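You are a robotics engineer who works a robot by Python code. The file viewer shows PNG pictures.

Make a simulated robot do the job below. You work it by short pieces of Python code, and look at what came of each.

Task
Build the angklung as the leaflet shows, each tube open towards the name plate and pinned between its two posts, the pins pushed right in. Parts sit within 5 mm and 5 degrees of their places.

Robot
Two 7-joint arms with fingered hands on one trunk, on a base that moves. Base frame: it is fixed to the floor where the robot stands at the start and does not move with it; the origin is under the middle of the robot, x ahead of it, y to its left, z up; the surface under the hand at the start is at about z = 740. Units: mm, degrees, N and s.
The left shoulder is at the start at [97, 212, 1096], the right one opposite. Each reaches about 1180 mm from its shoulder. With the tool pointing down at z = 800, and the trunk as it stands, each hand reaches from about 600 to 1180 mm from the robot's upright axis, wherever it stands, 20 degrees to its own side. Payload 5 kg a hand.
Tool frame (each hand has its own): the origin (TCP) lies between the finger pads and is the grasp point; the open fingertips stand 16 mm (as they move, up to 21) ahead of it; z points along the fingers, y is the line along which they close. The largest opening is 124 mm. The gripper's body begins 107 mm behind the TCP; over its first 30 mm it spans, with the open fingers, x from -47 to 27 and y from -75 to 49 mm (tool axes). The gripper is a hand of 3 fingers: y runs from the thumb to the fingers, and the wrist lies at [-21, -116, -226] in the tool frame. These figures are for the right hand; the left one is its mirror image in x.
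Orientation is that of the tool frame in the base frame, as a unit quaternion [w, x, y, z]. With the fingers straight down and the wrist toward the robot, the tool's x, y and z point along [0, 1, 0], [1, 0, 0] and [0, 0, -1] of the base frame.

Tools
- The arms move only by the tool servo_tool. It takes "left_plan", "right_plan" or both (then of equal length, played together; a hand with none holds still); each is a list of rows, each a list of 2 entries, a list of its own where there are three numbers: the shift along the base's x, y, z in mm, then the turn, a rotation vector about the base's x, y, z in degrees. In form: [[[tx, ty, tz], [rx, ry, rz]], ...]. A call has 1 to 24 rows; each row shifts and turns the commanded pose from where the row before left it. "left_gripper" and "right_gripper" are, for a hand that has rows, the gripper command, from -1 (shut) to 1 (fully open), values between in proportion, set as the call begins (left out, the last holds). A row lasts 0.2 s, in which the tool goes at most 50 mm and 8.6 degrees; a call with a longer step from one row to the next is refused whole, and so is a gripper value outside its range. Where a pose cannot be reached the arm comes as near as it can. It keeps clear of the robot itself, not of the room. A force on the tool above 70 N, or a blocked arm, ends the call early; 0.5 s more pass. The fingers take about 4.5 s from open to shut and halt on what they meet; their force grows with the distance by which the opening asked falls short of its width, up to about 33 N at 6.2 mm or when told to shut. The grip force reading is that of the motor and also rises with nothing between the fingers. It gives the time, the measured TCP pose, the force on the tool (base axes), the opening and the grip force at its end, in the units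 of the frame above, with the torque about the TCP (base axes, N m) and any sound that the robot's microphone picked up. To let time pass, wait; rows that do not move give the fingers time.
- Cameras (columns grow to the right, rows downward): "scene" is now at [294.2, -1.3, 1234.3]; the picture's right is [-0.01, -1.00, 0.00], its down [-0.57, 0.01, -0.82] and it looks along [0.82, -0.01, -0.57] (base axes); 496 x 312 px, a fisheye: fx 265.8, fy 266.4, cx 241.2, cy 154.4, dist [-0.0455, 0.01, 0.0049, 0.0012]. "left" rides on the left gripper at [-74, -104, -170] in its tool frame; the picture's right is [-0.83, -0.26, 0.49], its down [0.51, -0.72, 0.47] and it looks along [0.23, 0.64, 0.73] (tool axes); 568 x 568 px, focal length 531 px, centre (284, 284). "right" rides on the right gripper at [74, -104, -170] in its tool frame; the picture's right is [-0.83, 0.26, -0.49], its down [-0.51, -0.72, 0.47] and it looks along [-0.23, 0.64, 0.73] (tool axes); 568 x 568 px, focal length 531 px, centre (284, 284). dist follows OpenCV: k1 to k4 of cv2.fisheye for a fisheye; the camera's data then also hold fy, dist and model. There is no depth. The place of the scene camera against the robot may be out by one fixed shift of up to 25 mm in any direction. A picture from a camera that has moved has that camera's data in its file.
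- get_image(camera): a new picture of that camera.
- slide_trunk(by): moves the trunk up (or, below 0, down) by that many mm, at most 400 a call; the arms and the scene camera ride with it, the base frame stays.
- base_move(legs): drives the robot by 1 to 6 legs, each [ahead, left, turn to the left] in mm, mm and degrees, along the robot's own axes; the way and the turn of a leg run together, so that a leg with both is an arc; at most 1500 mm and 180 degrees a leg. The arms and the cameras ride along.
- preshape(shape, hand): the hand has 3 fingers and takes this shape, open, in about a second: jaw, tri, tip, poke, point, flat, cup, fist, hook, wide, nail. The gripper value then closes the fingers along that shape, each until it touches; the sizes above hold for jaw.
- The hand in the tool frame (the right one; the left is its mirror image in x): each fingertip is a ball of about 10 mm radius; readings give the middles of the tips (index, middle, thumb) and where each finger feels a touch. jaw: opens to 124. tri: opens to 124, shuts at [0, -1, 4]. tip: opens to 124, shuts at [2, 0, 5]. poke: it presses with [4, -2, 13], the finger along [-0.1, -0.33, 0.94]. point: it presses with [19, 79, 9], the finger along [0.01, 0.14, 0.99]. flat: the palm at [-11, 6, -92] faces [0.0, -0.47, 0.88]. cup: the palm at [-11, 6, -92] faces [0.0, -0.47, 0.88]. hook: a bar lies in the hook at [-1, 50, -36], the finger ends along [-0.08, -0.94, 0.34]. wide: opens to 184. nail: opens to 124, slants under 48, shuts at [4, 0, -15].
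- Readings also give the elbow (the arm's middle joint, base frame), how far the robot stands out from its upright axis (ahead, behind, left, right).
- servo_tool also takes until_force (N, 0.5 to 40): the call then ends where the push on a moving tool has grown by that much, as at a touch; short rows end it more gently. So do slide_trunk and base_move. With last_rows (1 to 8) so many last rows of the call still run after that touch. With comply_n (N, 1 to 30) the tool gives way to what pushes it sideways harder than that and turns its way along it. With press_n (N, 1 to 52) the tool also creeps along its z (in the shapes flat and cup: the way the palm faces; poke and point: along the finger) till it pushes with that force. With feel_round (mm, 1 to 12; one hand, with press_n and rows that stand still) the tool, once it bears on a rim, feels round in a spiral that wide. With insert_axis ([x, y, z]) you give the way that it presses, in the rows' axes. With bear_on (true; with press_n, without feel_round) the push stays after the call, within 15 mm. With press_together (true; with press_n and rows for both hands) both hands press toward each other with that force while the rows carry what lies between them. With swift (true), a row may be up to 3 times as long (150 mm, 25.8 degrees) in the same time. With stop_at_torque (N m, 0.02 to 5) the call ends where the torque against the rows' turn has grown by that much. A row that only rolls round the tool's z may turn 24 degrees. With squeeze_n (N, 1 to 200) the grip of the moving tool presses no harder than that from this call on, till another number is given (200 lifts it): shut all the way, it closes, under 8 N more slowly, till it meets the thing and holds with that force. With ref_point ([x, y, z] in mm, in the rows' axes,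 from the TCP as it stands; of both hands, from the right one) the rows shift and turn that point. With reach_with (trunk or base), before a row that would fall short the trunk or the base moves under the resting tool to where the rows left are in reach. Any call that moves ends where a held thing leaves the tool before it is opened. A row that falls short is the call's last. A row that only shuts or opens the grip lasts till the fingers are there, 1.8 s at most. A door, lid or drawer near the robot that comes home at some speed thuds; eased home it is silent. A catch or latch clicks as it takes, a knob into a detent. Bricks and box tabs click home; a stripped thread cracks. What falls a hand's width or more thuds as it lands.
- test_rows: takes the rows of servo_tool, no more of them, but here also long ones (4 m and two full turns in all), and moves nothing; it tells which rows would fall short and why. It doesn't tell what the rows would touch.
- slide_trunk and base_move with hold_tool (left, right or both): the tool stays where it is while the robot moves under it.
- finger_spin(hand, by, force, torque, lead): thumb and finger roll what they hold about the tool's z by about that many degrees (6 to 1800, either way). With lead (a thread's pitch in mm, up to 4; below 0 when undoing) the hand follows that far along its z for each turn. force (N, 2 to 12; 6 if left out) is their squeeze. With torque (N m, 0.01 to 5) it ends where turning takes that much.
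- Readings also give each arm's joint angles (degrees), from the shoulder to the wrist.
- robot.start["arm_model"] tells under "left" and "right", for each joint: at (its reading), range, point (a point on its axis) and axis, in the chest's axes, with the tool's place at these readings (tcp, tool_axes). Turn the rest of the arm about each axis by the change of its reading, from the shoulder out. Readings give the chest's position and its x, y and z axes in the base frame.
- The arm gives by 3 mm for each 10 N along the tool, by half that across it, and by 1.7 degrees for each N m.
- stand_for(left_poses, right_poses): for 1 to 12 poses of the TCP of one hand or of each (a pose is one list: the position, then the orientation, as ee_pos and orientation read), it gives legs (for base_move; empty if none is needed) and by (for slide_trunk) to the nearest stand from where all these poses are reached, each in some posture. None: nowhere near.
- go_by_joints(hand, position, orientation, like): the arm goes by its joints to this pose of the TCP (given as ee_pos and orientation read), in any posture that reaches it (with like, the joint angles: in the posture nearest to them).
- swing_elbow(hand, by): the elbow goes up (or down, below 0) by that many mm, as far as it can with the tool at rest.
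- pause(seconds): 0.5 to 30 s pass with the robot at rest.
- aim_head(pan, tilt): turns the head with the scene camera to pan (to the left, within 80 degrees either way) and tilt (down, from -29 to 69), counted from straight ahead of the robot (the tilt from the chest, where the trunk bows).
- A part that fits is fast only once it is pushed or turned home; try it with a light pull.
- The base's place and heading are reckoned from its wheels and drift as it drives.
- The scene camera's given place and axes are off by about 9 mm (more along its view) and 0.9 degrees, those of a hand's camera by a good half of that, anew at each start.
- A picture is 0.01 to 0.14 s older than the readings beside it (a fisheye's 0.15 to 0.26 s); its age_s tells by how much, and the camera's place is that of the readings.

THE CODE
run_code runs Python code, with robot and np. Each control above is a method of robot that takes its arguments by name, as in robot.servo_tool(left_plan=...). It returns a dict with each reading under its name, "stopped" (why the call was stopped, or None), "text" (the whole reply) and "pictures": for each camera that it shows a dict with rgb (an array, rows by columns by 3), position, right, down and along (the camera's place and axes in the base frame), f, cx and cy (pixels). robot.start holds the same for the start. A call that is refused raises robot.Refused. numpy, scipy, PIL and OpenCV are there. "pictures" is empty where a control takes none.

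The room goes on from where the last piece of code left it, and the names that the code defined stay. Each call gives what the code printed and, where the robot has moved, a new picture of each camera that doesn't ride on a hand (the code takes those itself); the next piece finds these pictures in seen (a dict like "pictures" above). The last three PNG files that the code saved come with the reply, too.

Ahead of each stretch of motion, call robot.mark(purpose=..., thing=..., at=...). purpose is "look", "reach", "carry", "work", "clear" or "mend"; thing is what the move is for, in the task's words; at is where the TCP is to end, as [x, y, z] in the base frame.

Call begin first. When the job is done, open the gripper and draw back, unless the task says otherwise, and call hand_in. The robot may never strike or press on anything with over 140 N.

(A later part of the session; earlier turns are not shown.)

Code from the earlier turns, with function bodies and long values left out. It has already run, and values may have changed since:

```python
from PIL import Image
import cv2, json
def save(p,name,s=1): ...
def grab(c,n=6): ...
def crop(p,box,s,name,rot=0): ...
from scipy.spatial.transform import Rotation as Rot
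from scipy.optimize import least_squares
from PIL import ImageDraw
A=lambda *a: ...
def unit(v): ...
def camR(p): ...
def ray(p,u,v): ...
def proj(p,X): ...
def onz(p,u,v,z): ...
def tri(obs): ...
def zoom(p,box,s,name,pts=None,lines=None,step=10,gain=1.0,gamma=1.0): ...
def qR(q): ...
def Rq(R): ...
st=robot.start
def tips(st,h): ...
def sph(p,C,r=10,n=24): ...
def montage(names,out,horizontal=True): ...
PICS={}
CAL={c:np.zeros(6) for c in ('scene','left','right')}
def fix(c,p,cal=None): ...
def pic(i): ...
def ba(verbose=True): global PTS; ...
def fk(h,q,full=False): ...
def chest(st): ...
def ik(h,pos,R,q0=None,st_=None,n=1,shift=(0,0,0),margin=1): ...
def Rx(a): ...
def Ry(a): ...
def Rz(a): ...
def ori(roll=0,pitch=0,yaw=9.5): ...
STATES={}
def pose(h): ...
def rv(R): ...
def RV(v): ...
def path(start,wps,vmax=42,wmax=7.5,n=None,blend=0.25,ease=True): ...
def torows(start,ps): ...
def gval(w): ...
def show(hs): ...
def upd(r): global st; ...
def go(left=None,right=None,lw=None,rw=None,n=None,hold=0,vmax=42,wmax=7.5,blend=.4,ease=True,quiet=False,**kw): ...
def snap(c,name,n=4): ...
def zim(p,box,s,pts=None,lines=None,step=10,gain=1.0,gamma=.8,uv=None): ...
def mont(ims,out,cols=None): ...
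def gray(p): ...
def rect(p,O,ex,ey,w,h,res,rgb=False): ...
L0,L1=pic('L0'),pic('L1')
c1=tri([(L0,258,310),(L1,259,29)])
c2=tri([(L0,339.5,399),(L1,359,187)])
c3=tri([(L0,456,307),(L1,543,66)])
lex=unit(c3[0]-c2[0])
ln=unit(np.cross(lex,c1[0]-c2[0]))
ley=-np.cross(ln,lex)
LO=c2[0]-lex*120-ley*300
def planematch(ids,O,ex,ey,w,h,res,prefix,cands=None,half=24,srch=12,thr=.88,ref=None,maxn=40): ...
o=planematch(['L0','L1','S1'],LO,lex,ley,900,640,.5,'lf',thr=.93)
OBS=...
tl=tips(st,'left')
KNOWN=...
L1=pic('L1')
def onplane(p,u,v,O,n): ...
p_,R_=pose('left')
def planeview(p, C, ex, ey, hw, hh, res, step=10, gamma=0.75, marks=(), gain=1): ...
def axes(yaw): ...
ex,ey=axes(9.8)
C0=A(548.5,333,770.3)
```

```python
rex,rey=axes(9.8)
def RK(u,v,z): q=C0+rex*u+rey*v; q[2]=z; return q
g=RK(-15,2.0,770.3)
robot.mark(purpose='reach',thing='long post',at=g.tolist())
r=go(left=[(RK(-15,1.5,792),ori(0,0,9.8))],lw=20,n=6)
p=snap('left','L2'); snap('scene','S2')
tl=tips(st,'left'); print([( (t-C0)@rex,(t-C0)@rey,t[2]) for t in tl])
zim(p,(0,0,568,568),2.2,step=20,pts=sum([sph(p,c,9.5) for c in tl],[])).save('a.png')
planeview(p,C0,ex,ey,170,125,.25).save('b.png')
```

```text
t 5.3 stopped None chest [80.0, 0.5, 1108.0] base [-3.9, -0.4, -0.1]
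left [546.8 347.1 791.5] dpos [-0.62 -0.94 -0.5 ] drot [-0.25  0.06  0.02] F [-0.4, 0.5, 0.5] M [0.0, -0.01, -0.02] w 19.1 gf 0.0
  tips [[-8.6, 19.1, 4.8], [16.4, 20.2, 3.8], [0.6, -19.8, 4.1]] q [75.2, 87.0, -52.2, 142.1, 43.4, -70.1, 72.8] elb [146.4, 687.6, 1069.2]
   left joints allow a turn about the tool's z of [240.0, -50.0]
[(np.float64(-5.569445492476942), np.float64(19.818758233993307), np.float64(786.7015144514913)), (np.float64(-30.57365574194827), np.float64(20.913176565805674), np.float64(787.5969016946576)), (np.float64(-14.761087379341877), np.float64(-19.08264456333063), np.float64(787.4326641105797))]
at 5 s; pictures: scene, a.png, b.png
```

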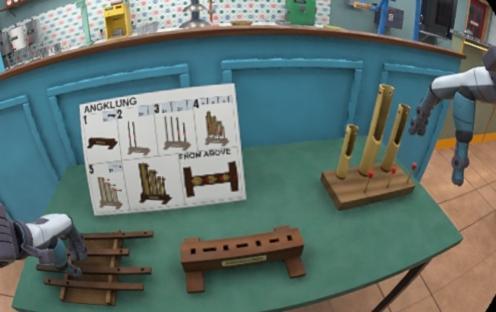

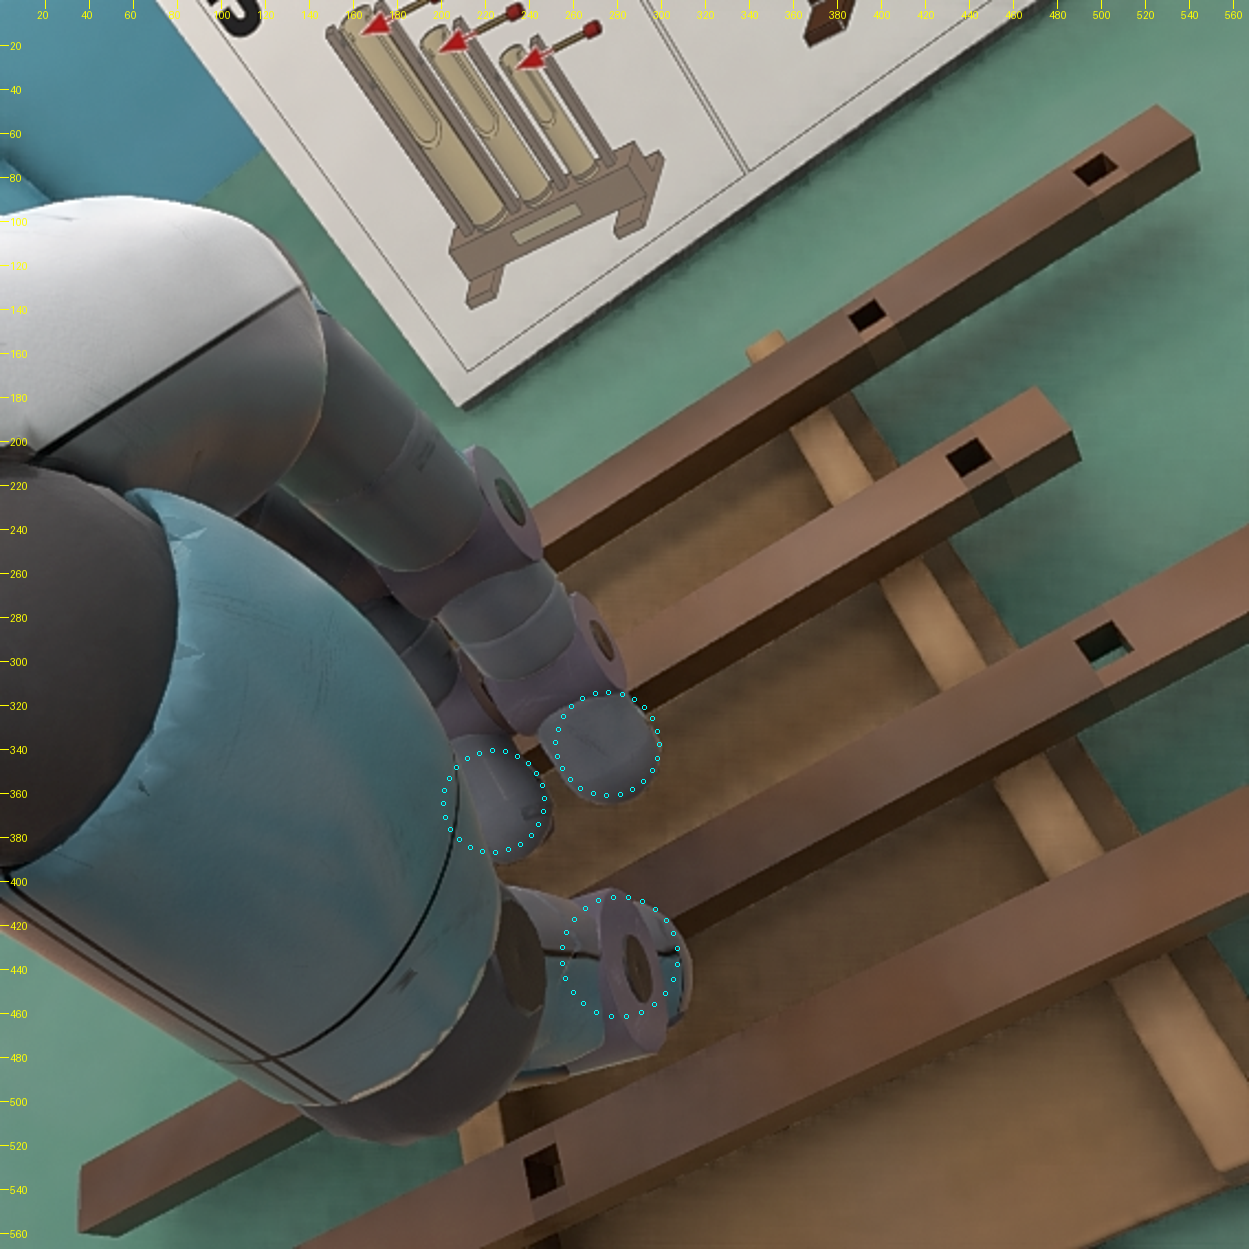

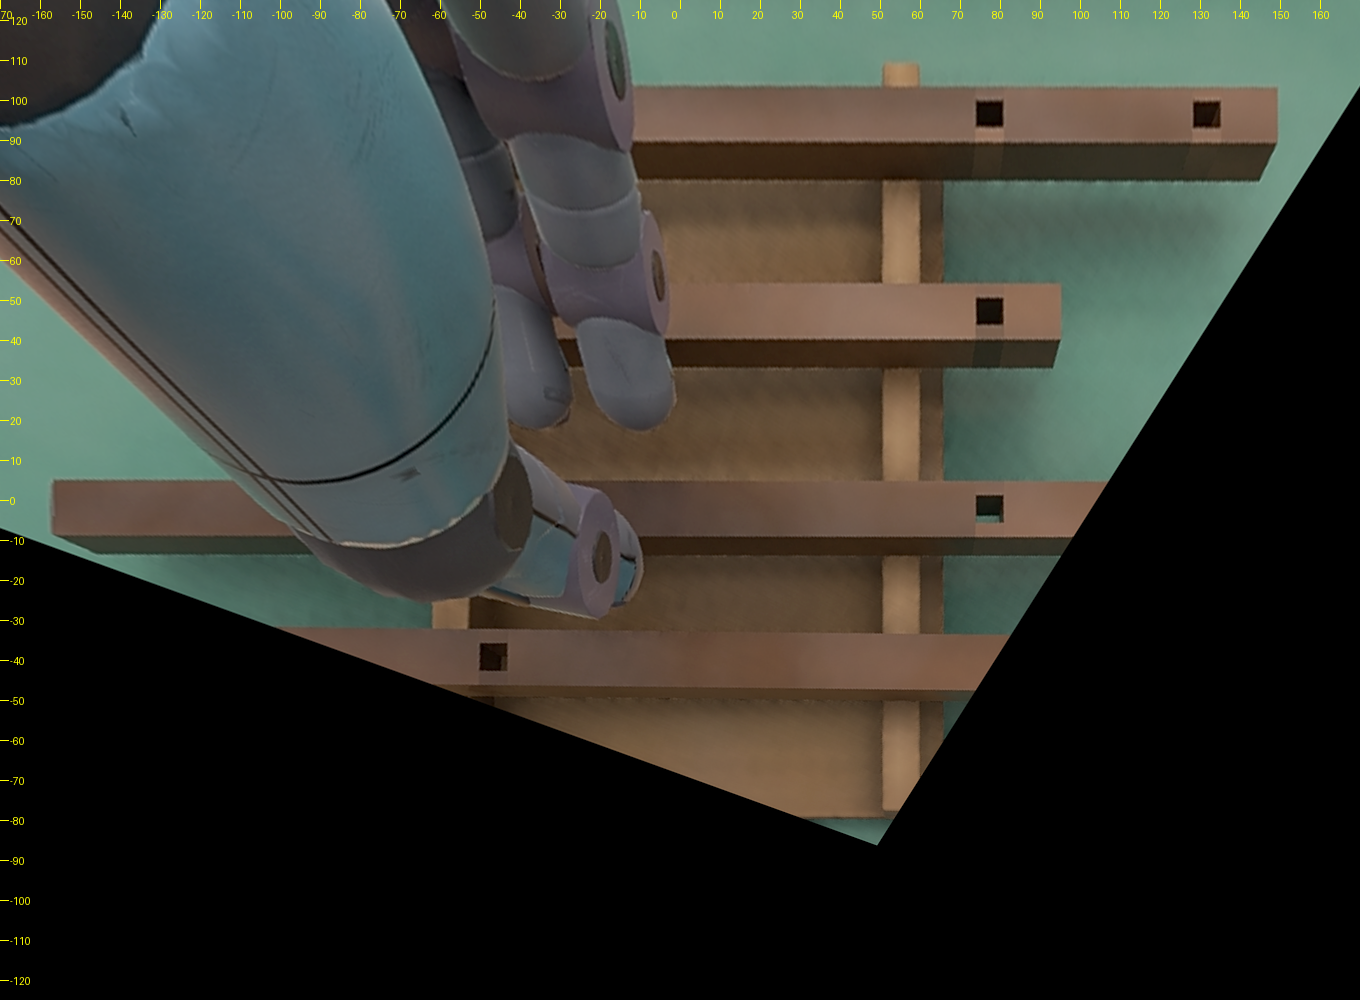

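```python
for i in ('L0','L1','L2'):
    p=PICS[i][1]; s_=STATES[i]; R=qR(s_['left_orientation']); print(R.T@(p['position']-s_['left_ee_pos']), rv(R.T@camR(p)))
L2=pic('L2')
mont([zim(L2,(u-30,v-30,u+30,v+30),7) for u,v in [(516,68),(393,142),(462,200),(501,292),(276,340),(228,366),(247,532),(50,540)]],'b.png',4)
for k in range(3):
    p=robot.get_image(camera='left')['pictures']['left']; print(p['position'],p['along'].tolist(),p['rgb'].mean(), cv2.phaseCorrelate(gray(p),gray(L2)))
```

```text
[ -73.2 -103.2 -171.1] [ -31.75  -48.89 -144.19]
[ -73.4  -103.91 -170.62] [ -31.74  -48.99 -144.11]
[ -73.1  -104.47 -169.52] [ -31.75  -48.74 -144.12]
[456.5 258.  961.5] [0.5907, 0.3338, -0.7346] 75.60902474707399 ((-0.0016686517489574726, 0.0007400603191172195), 0.9913928343190087)
[456.5 258.  961.5] [0.5907, 0.3338, -0.7346] 80.53427725980295 ((0.0017152719744899514, -0.006948877354375327), 0.9909787545969457)
[456.5 258.  961.5] [0.5907, 0.3338, -0.7346] 77.8116031871983 ((0.006262788523315521, 0.0009436587593540935), 0.9912113750606407)
at 5 s; pictures: b.png
```

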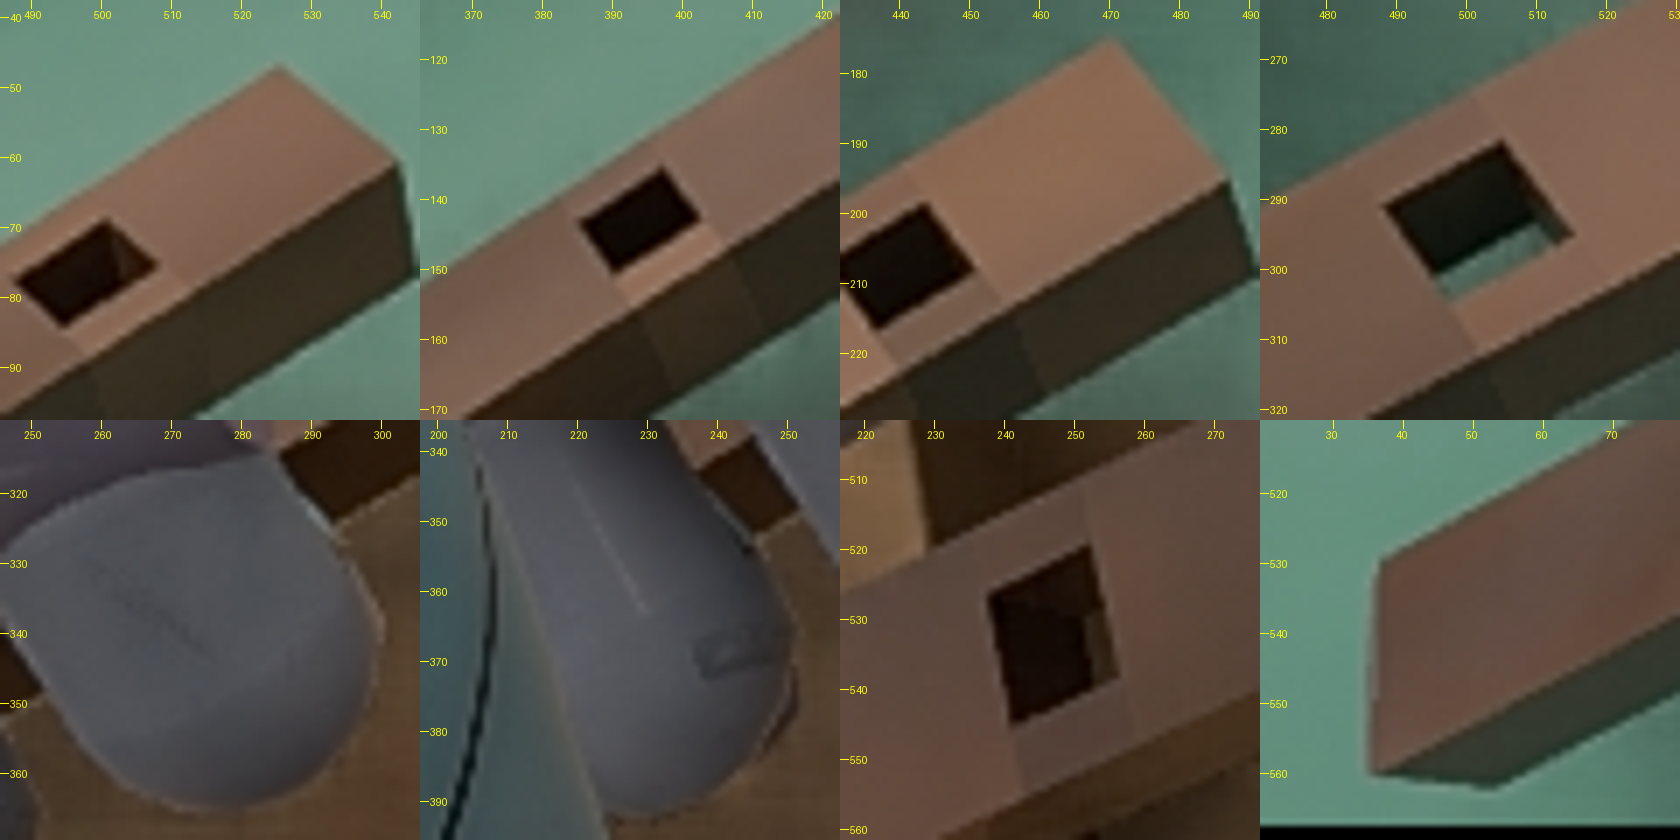

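```python
OBS+=[('L2','A_h1',497.8,76.4,.5),('L2','A_h2',393.7,143,.5),('L2','B_h1',440,207.6,.5),('L2','C_h2',501.6,293,.5),('L2','D_h2',246.8,532.2,.5),('S0','D_h2',67.1,282,.5),
('L2','A_c1',525.3,46.4,.5),('L2','A_c2',542.4,60.7,.5),('L2','A_c3',545,77.2,.5),('L2','B_c1',470.3,174.6,.5),('L2','B_c2',487,195,.5),('L2','B_c3',491.2,208.2,.7)]
o=planematch(['L1','L2'],LO+ley*200,lex,ley,700,420,.3,'lg',thr=.93,half=30); print(len(o)); OBS+=o
KNOWN+=[('L2',tl[0],276.3,341.3,4),('L2',tl[1],227.8,368.7,4)]
DP={}
def adj(c,p,d):
    R=camR(p); q=dict(p); piv=p['position']+R[:,2]*(0 if c=='scene' else 200)
    dR=cv2.Rodrigues(np.radians(d[3:]))[0]
    q['position']=piv+dR@(p['position']-piv)+d[:3]; q['right'],q['down'],q['along']=(dR@R).T; return q
def pic(i):
    c,p=PICS[i]; return adj(c,fix(c,p),DP.get(i,np.zeros(6)))
CONS=[]
def flat(names,s=.15):
    def f(X): z=np.array([X[n][2] for n in names]); return (z-z.mean())/s
    return f
CONS.append(flat(['A_h1','A_h2','B_h1','C_h1','C_h2','A_c1','A_c2','B_c1','B_c2','D_h2']))
def projRT(p,R,t,X):
    q=(X-t)@R
    if p.get('model')=='fisheye':
        r=np.hypot(q[...,0],q[...,1]); th=np.arctan2(r,q[...,2]); k=p['dist']
        td=th*(1+k[0]*th**2+k[1]*th**4+k[2]*th**6+k[3]*th**8)
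        return np.stack([p['cx']+p['f']*td*q[...,0]/r,p['cy']+p['fy']*td*q[...,1]/r],-1)
    return np.stack([p['cx']+p['f']*q[...,0]/q[...,2],p['cy']+p['f']*q[...,1]/q[...,2]],-1)
def ba(skip=('lf','lg','lh','tb'),sp=.4,sr=.12):
    global PTS,RES
    from collections import Counter
    cnt=Counter(o[1] for o in OBS); names=sorted(n for n in cnt if cnt[n]>1)
    X0=[PTS[n] if n in PTS else tri([(pic(o[0]),o[2],o[3]) for o in OBS if o[1]==n])[0] for n in names]
    cams=['scene','left','right']; idx={n:i for i,n in enumerate(names)}
    ids=sorted({o[0] for o in OBS if o[1] in idx}|{k[0] for k in KNOWN})
    sig=np.array([14,14,14,.7,.7,.7]+[2.5,2.5,4,.4,.4,.4]*2+sum([[.3]*3+[.05]*3 if i[0]=='S' else [sp]*3+[sr]*3 for i in ids],[]))
    n0=len(sig); D={}
    for i in ids:
        os_=[o for o in OBS if o[0]==i and o[1] in idx]; ks=[k for k in KNOWN if k[0]==i]
        D[i]=(np.array([idx[o[1]] for o in os_],int),np.array([k[1] for k in ks]).reshape(-1,3),np.array([o[2:4] for o in os_+ks]),np.array([[o[4]] for o in os_+ks]),camR(PICS[i][1]),[o[1] for o in os_]+['known']*len(ks))
    def f(x,rep=False):
        X=x[n0:].reshape(-1,3); r=[x[:n0]/sig]
        for j,i in enumerate(ids):
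            c,p=PICS[i]; k=x[6*cams.index(c):][:6]; d=x[18+6*j:24+6*j]; ii,K,uv,s,R,nm=D[i]
            t=p['position']+R@k[:3]; R=R@cv2.Rodrigues(np.radians(k[3:]))[0]
            piv=t+R[:,2]*(0 if c=='scene' else 200); dR=cv2.Rodrigues(np.radians(d[3:]))[0]
            e=(projRT(p,dR@R,piv+dR@(t-piv)+d[:3],np.vstack([X[ii],K]))-uv)/s; r.append(e.ravel())
            if rep:
                for a,b,ss in zip(nm,e,s):
                    if np.abs(b).max()>2.5: print('  outlier',i,a,b*ss)
        Xd=dict(zip(names,X))
        for c in CONS: r.append(np.atleast_1d(c(Xd)))
        return np.concatenate(r)
    s=least_squares(f,np.concatenate([CAL[c] for c in cams]+[DP.get(i,np.zeros(6)) for i in ids]+X0),loss='soft_l1',f_scale=2,x_scale='jac',max_nfev=25,ftol=1e-5)
    f(s.x,True)
    for i,c in enumerate(cams): CAL[c]=s.x[6*i:6*i+6]
    for j,i in enumerate(ids): DP[i]=s.x[18+6*j:24+6*j]
    PTS=dict(zip(names,s.x[n0:].reshape(-1,3)))
    sd=np.sqrt(np.diag(np.linalg.pinv(s.jac.T@s.jac)))
    print('rms',np.sqrt(np.mean(s.fun**2)))
    for i,c in enumerate(cams): print(c,CAL[c],sd[6*i:6*i+6])
    for i in ids: print(i,DP[i])
    for i,n in enumerate(names):
        if not n.startswith(skip): print(n,PTS[n],sd[n0+3*i:n0+3+3*i])
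ba(('lf','lg','long','pin','st'))
for i,Y,u,v,s in KNOWN: print(i,proj(pic(i),Y)-[u,v])
for k in ('A_h2','B_h1','C_h1','C_h2','D_h2'): print(k,(PTS[k]-C0)@rex,(PTS[k]-C0)@rey)
```

```text
18
rms 0.3468038878963259
scene [  6.9  -13.87  17.48  -0.18  -1.    -0.04] [2.99 2.2  1.35 0.26 0.26 0.11]
left [ 1.25  2.35  7.95 -0.27  0.31 -0.03] [1.11 0.92 2.24 0.15 0.22 0.17]
right [ 1.29  1.94 -2.29 -0.31  0.22  0.19] [1.78 1.82 3.19 0.29 0.35 0.32]
L0 [ 0.1  -0.01 -0.07  0.   -0.04 -0.02]
L1 [-0.51 -0.13 -0.36  0.01  0.12 -0.01]
L2 [ 0.36  0.14  0.35 -0.04 -0.06  0.02]
R0 [-0.04 -0.05  0.01  0.    0.   -0.02]
S0 [ 0.04  0.   -0.03  0.    0.    0.  ]
S1 [-0.03 -0.01  0.03 -0.   -0.    0.  ]
A_c1 [680.8  203.49 767.88] [1.88 1.1  2.29]
A_c2 [666.87 201.16 767.84] [1.84 1.08 2.29]
A_c3 [667.29 201.09 757.56] [1.9  1.09 2.41]
A_h1 [670.81 219.91 767.87] [1.85 1.1  2.29]
A_h2 [661.41 274.34 767.87] [1.83 1.19 2.29]
B_c1 [622.09 249.11 767.89] [1.71 1.12 2.29]
B_c2 [608.4  246.76 767.83] [1.67 1.12 2.29]
B_c3 [608.16 246.96 758.54] [1.77 1.13 2.54]
B_h1 [612.   265.76 767.87] [1.68 1.15 2.29]
C_h1 [572.21 202.9  767.86] [1.68 1.19 2.29]
C_h2 [562.72 257.11 767.87] [1.54 1.16 2.29]
D_h2 [504.05 374.65 767.86] [1.47 1.66 2.29]
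foot_bl [675.43 128.74 750.05] [2.48 1.12 4.13]
foot_br [682.18  95.66 748.65] [2.61 1.1  4.22]
L0 [2.39 0.36]
L0 [1.22 2.89]
R0 [-0.27  0.67]
R0 [1.05 2.6 ]
S0 [0.72 0.51]
S0 [-0.73  0.61]
S0 [ 0.67 -1.26]
S0 [-0.54  0.37]
S0 [0.2 0.2]
S0 [-0.18 -1.65]
L1 [ 0.69 -0.7 ]
L1 [-0.66  0.84]
S1 [-0.26  0.07]
S1 [-0.55  0.24]
S1 [-0.49 -0.3 ]
L2 [ 1.74 -1.04]
L2 [-1.83 -2.34]
A_h2 77.02300675113463 101.27562065990377
B_h1 77.06378185613433 51.13201540961488
C_h1 132.23702494268088 1.2149184546908818
C_h2 77.20535035301174 1.090352862038468
D_h2 -48.60588899212186 -36.71670196046002
at 5 s; pictures: none, as the robot has not moved
```

```python
g=RK(-15,3.0,767.8)
robot.mark(purpose='reach',thing='long post',at=g.tolist())
r=go(left=[(g,ori(0,0,9.8))],n=5,until_force=4)
if not r['stopped']:
    r=go(left=[],lw=0,n=3)
    print(r['text'])
p=snap('left','L3'); C0[2]=767.9
zim(p,(0,0,568,568),2.2,step=20,pts=sum([sph(p,c,9.5) for c in tips(st,'left')],[])).save('a.png')
planeview(p,C0,ex,ey,170,125,.25).save('b.png')
```

```text
t 7.1 stopped stopped in row 5 (left hand): the force on the tool changed by as much as was asked; the commanded pose now lies on the row's line, as far along as the tool got chest [79.9, 0.5, 1108.0] base [-3.9, -0.4, -0.1]
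left [550.1 347.6 771.5] dpos [ 1.2  -0.69  3.7 ] drot [-0.15 -0.18 -0.07] F [0.1, -0.2, 0.2] M [0.04, -0.06, 0.0] w 18.7 gf 0.1
  tips [[-8.6, 19.1, 4.8], [16.3, 18.7, 4.2], [0.2, -20.7, 4.3]] q [73.4, 86.1, -53.1, 141.1, 40.5, -69.0, 73.5] elb [147.7, 690.7, 1060.8]
   left_touch [None, [15.5, 40.6, 3.6], None]
   left joints allow a turn about the tool's z of [240.0, -50.0]
   stopped in row 5 (left hand) the force on the tool changed by as much as was asked; the commanded pose now lies on the row's line, as far along as the tool got
at 7 s; pictures: scene, a.png, b.png
```

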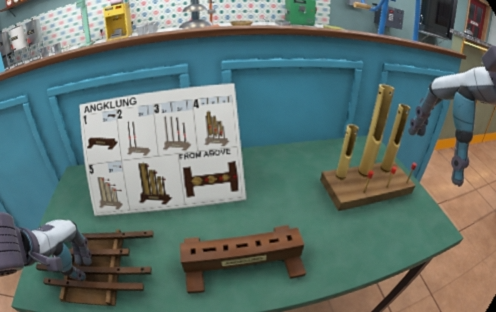

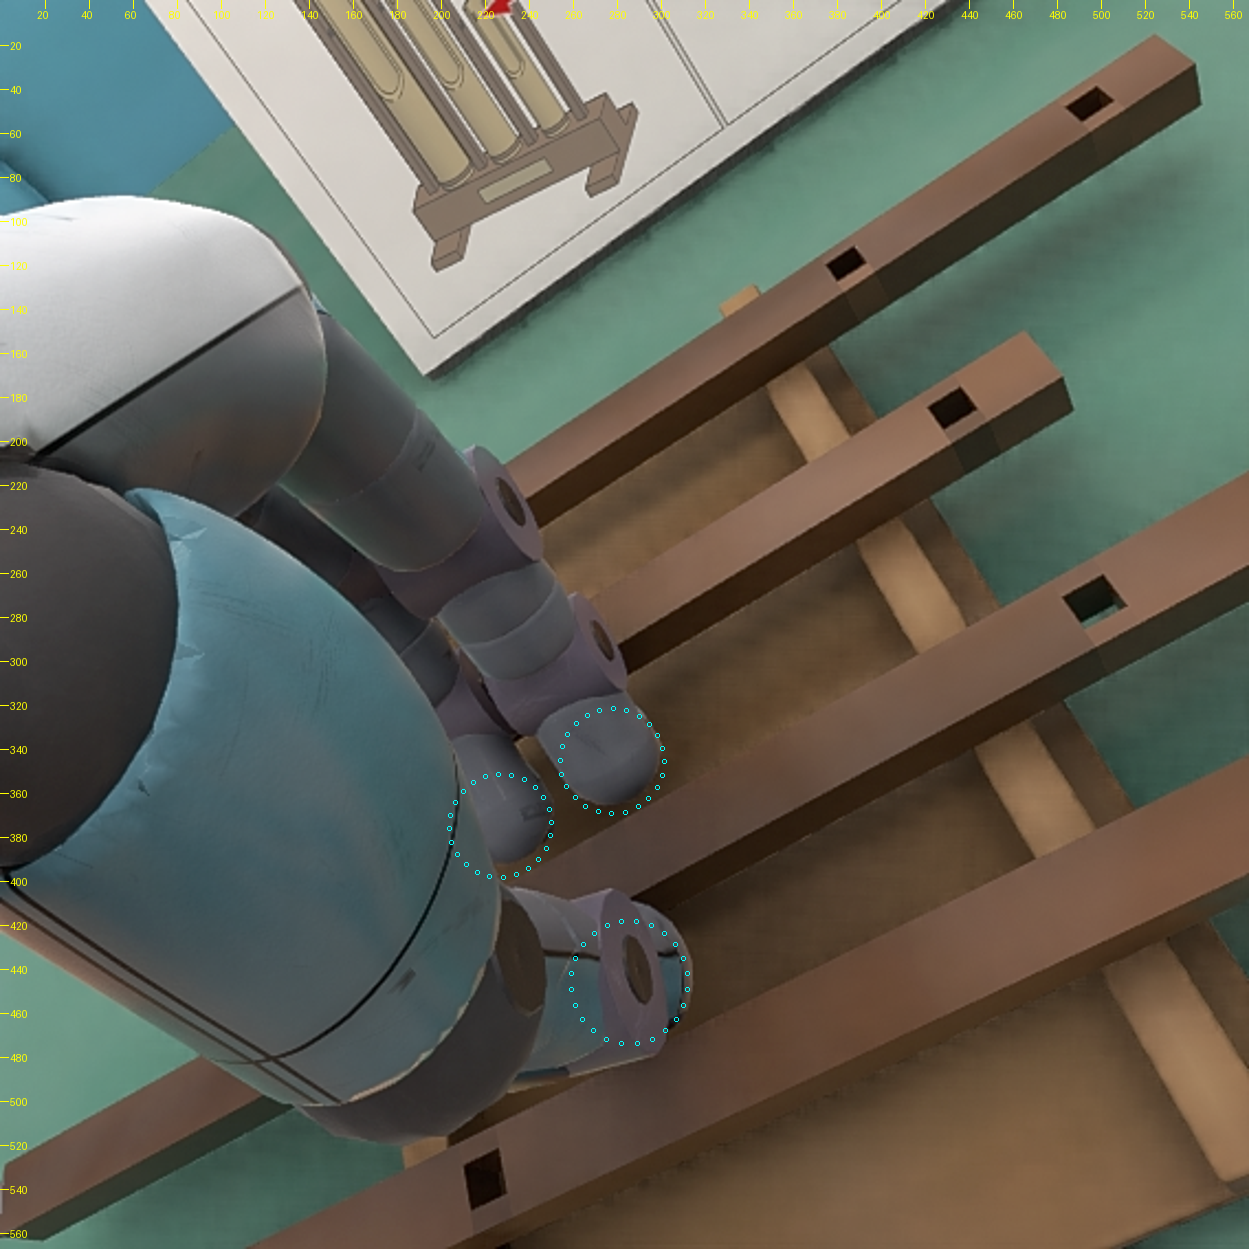

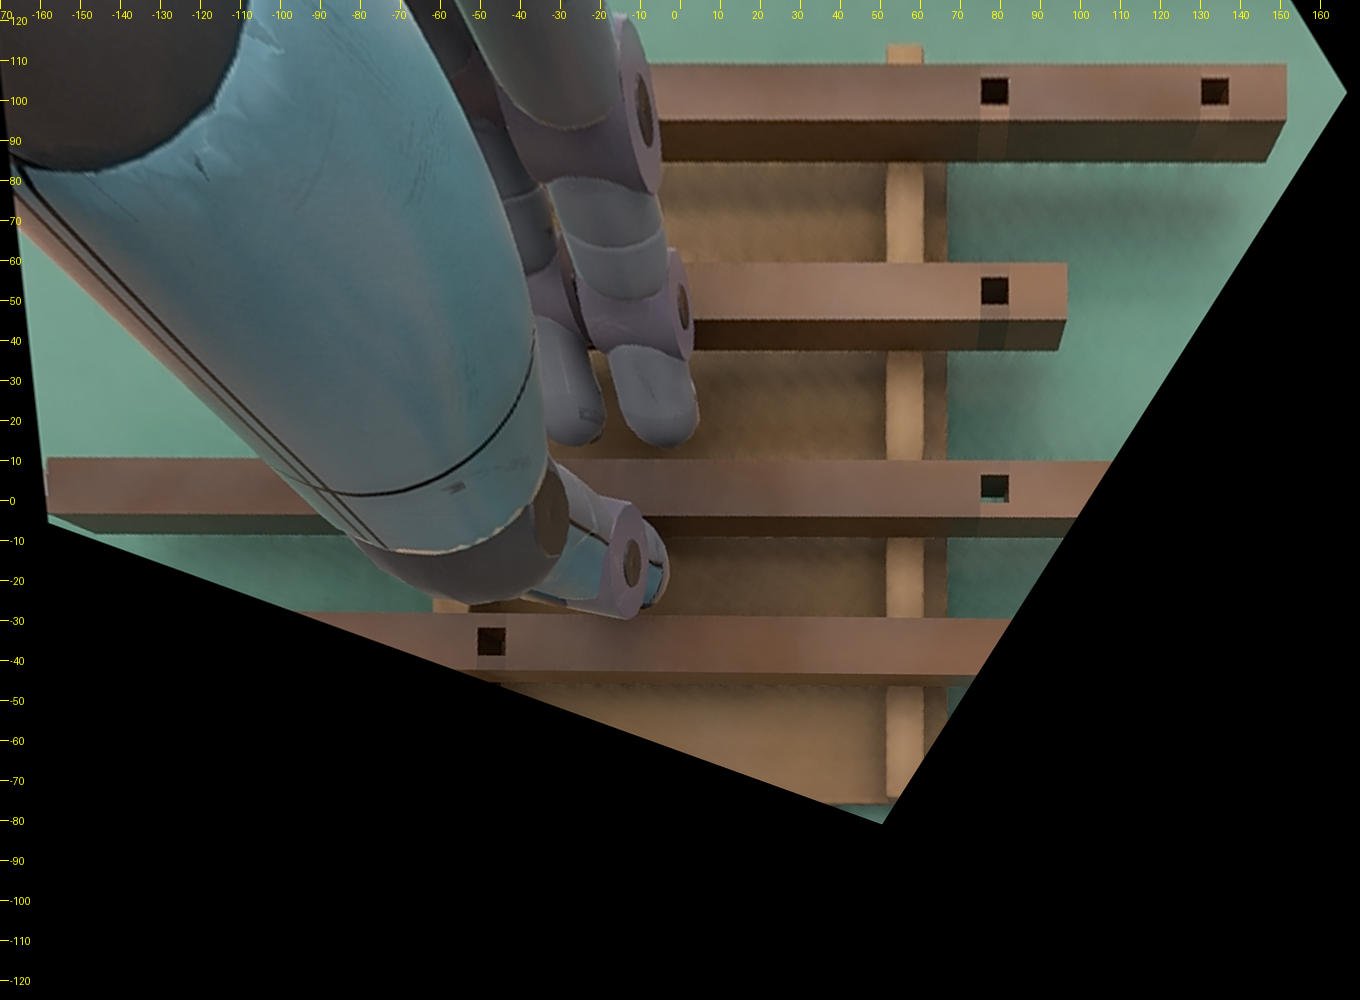

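```python
g=RK(-15,-1,768.2)
robot.mark(purpose='reach',thing='long post',at=g.tolist())
r=go(left=[(RK(-15,-2,771.3),ori(0,0,9.8)),(g,ori(0,0,9.8))],n=4,lw=16,ease=False,until_force=4)
if not r['stopped']:
    r=go(left=[],lw=0,n=3)
p=snap('left','L4')
zim(p,(0,0,568,568),2.2,step=20,pts=sum([sph(p,c,9.5) for c in tips(st,'left')],[])).save('a.png')
planeview(p,C0,ex,ey,170,125,.25).save('b.png')
```

```text
t 8.5 stopped None chest [79.9, 0.5, 1108.0] base [-3.9, -0.4, -0.1]
left [543.6 348.6 770.1] dpos [-1.36  0.99  1.9 ] drot [ 0.32  0.03 -0.14] F [-0.4, 0.0, -0.1] M [0.0, 0.01, -0.01] w 13.9 gf 0.0
  tips [[-8.5, 16.7, 5.0], [16.3, 18.4, 4.7], [1.7, -19.1, 4.2]] q [73.0, 86.5, -53.4, 141.8, 39.7, -69.2, 74.0] elb [146.7, 687.3, 1064.4]
   left joints allow a turn about the tool's z of [240.0, -50.0]
t 9.7 stopped None chest [80.0, 0.5, 1108.0] base [-3.9, -0.4, -0.1]
left [544.9 347.6 768.2] dpos [-0.06 -0.01  0.  ] drot [ 0.32  0.03 -0.14] F [0.4, -0.4, 0.0] M [-0.02, 0.0, 0.0] w 6.5 gf 32.7
  tips [[-13.1, 10.5, 5.0], [15.5, 16.0, 4.5], [2.7, -15.0, 2.5]] q [72.9, 86.4, -53.4, 141.7, 39.6, -69.3, 74.0] elb [149.3, 685.6, 1062.9]
   left_mean force [0.21, 0.37, 0.11]
   left_touch [[-12.2, 4.7, 5.3], [17.1, 9.2, 4.7], [0.8, -8.4, 4.2]]
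   right_mean force [0.19, 0.21, -0.08]
   left joints allow a turn about the tool's z of [240.0, -50.0]
at 10 s; pictures: scene, a.png, b.png
```

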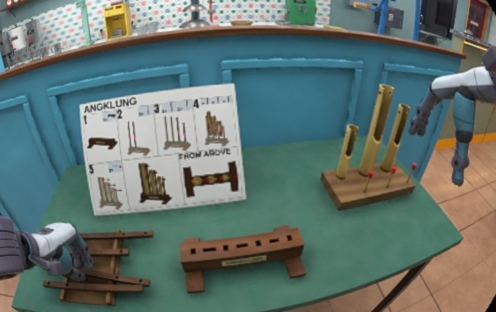

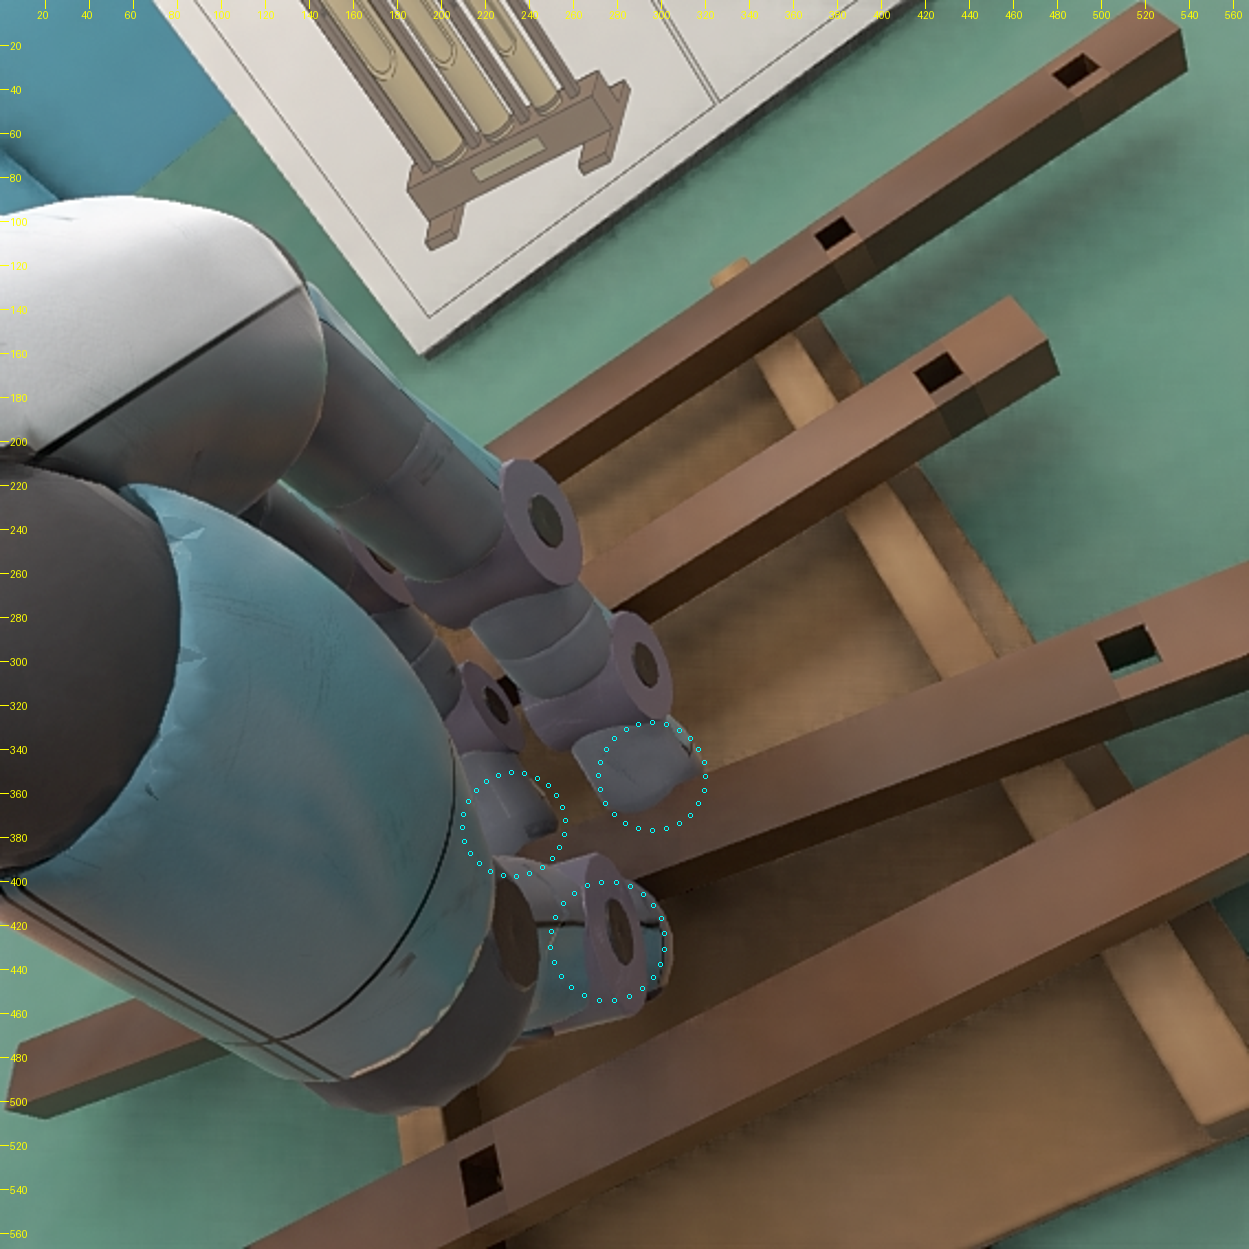

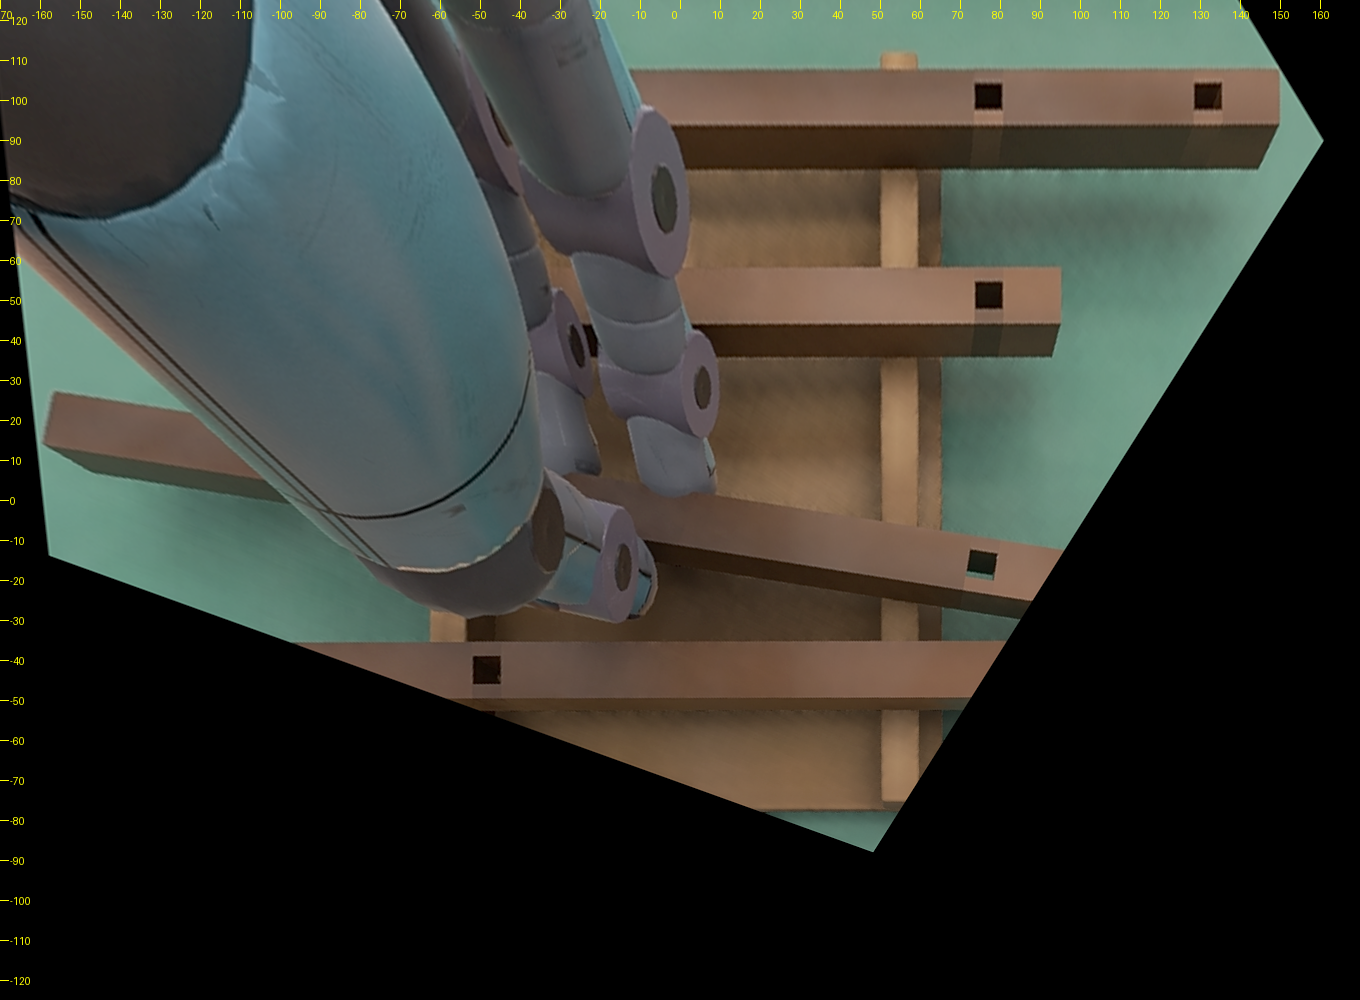

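```python
from scipy.ndimage import map_coordinates, gaussian_filter1d
import itertools
def boxedges(O,R,lo,hi,cam=None):
    E=[]; b=[lo,hi]; c=None if cam is None else R.T@(cam-O)
    for ax in range(3):
        j,k=[a for a in range(3) if a!=ax]
        for sj,sk in itertools.product((0,1),(0,1)):
            a=np.zeros(3); a[j]=b[sj][j]; a[k]=b[sk][k]; e=a.copy(); a[ax]=lo[ax]; e[ax]=hi[ax]
            vis=c is None or (c[j]-a[j])*(2*sj-1)>0 or (c[k]-a[k])*(2*sk-1)>0
            E.append((O+R@a,O+R@e,vis))
    return E
def rectedges(O,R,x0,x1,y0,y1,z):
    q=[O+R@A(x,y,z) for x,y in ((x0,y0),(x1,y0),(x1,y1),(x0,y1))]; return [(q[i],q[(i+1)%4],True) for i in range(4)]
def inpoly(polys,u,v): return any(cv2.pointPolygonTest(np.array(P_,np.float32),(float(u),float(v)),False)>=0 for P_ in polys)
def findedges(p,E,srch,masks=(),thr=4,dens=4):
    img=np.sqrt(p['rgb'].astype(np.float32)*255); H,W=img.shape[:2]; out=[]; s=np.arange(-srch-1,srch+1.01,.25)
    for k,(a,b,vis) in enumerate(E):
        if not vis: continue
        if min((a-p['position'])@p['along'],(b-p['position'])@p['along'])<20: continue
        Lp=np.linalg.norm(proj(p,a)-proj(p,b))
        if Lp<3: continue
        n=int(np.clip(Lp/dens,1,60)); m=min(2/Lp,.45)
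        for t in m+(1-2*m)*(np.arange(n)+.5)/n:
            X=a+(b-a)*t; q=proj(p,X); d=unit(proj(p,X+(b-a)*1e-3)-q); nn=A(-d[1],d[0])
            if not(1.5<q[0]<W-2.5 and 1.5<q[1]<H-2.5) or inpoly(masks,*q): continue
            pr=np.mean([[map_coordinates(img[...,c],[q[1]+s*nn[1]+o*d[1],q[0]+s*nn[0]+o*d[0]],order=1,mode='nearest') for c in range(3)] for o in (-1,0,1)],0)
            g=np.linalg.norm(gaussian_filter1d(pr,2.4,axis=1,order=1),axis=0)*4
            j=4+np.argmax((g*np.exp(-.5*(s/(1.2*srch))**2))[4:-4])
            while 1<j<len(g)-2 and max(g[j-1],g[j+1])>g[j]: j+=1 if g[j+1]>g[j-1] else -1
            if g[j]<thr or j<4 or j>len(g)-5: continue
            o=s[j]+.25*.5*(g[j-1]-g[j+1])/(g[j-1]-2*g[j]+g[j+1]-1e-9)
            out.append((k,t,q+o*nn,nn))
    return out
def fit(model,x0,sig,views,srchs=(5,3,2),extra=None,verbose=True):
    # views: list of (picture, masks, sigma px); model(x,i,p) -> edges
    x=np.array(x0,float); x0=x.copy(); sig=np.array(sig,float)
    for sr in srchs:
        M=[findedges(p,model(x,i,p),sr if p.get('model')!='fisheye' else max(sr*.4,1.0),mk) for i,(p,mk,sg) in enumerate(views)]
        M=[[np.array([m[j] for m in mm]) for j in range(4)] for mm in M]
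        def f(x,parts=False):
            r=[(x-x0)/sig]
            for i,((p,mk,sg),(k,t,q,nn)) in enumerate(zip(views,M)):
                if not len(k): r.append(np.zeros(1)); continue
                E=model(x,i,p); a=np.array([e[0] for e in E])[k]; b=np.array([e[1] for e in E])[k]
                r.append(((proj(p,a+(b-a)*t[:,None])-q)*nn).sum(1)/sg)
            if extra: r.append(extra(x))
            return r if parts else np.concatenate(r)
        s=least_squares(f,x,loss='cauchy' if sr<=3 else 'soft_l1',f_scale=1.0,x_scale=np.minimum(sig,1)); x=s.x
    sd=np.sqrt(np.diag(np.linalg.pinv(s.jac.T@s.jac)))
    if verbose: print('fit',x,'\n sd',sd,[(len(r),round(float(np.median(np.abs(r))*v[2]),2)) for r,v in zip(f(x,True)[1:],views)])
    return x
def vis(E): return [(a,b) for a,b,v in E if v]
def intool(i):
    # the hand camera's picture with its (calibrated) place in the tool frame
    c,p=PICS[i]; q=dict(p); q['position']=MOUNT[c][0]; q['right'],q['down'],q['along']=MOUNT[c][1].T; return fix(c,q)
def mount(c):
    ids=[i for i in PICS if PICS[i][0]==c]; ts=[];Rs=[]
    for i in ids:
        p=PICS[i][1]; s_=STATES[i]; R=qR(s_[c+'_orientation']); ts.append(R.T@(p['position']-s_[c+'_ee_pos'])); Rs.append(R.T@camR(p))
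    return np.array(ts),Rot.from_matrix(Rs)
ts,Rs=mount('left'); print(ts,np.degrees((Rs*Rs.mean().inv()).as_rotvec()),Rs.mean().as_matrix().T.round(4).tolist())
Mi=np.diag([-1,1,1.]); Rl=Rs.mean().as_matrix()
MOUNT={'left':(A(-74,-104,-170),Rl),'right':(A(74,-104,-170),Mi@Rl@Mi)}
# post frame: origin at the middle of the foot, z up the post, x across the 14 mm, y along the holes
PL={'long':309,'mid':254,'short':199}
def postedges(O,R,Lp,cam,nh=2):
    E=boxedges(O,R,A(-7,-5,0),A(7,5,Lp),cam); sy=np.sign((R.T@(cam-O))[1])*5
    for zc in (Lp-18,Lp-73)[:nh]:
        q=[O+R@A(x,sy,zc+z) for x,z in ((-3.5,-3.5),(3.5,-3.5),(3.5,3.5),(-3.5,3.5))]; E+=[(q[i],q[(i+1)%4],True) for i in range(4)]
    return E
def frame(x,R0): return np.array(x[:3]),cv2.Rodrigues(np.radians(x[3:6]))[0]@R0
HM={'left':[[(0,85),(140,85),(270,215),(330,345),(312,470),(200,512),(100,490),(0,430)]]}
HM['right']=[[(567-u,v) for u,v in HM['left'][0]]]
R0=Rz(9)@np.array([[0,1,0],[0,0,-1],[-1,0,0.]]).T; print(np.linalg.det(R0))
pt=intool('L4')
mod=lambda x,i,p: postedges(*frame(x,R0),x[6],p['position'])
x=fit(mod,[143,21,4.5,0,0,0,309],[3,3,1.0,1,1,2,1],[(pt,HM['left'],.7)],(6,4,3,2))
INH=frame(x,R0)
zim(pt,(0,220,568,568),2.8,step=20,lines=vis(mod(x,0,pt))).save('a.png')
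print([INH[1].T@(np.array(t)-INH[0]) for t in st['left_touch']])
```

```text
[[ -73.2  -103.2  -171.1 ]
 [ -73.4  -103.91 -170.62]
 [ -73.1  -104.47 -169.52]
 [ -73.92 -102.24 -170.44]
 [ -72.54 -103.92 -170.36]] [[-0.03 -0.01 -0.01]
 [-0.1  -0.01  0.06]
 [ 0.07  0.05  0.07]
 [ 0.07 -0.    0.03]
 [-0.01 -0.02 -0.15]] [[-0.8304, -0.2618, 0.4918], [0.5068, -0.7216, 0.4716], [0.2314, 0.6409, 0.7319]]
1.0000000000000002
fit [140.97  21.45   6.07   1.75  -0.16   0.06 308.83] 
 sd [0.86 0.48 0.67 0.41 0.26 0.14 0.94] [(101, 0.07)]
[array([  7.56,  -0.17, 153.9 ]), array([  7.37,   0.65, 124.26]), array([ -7.45,   0.57, 143.13])]
at 10 s; pictures: a.png
```

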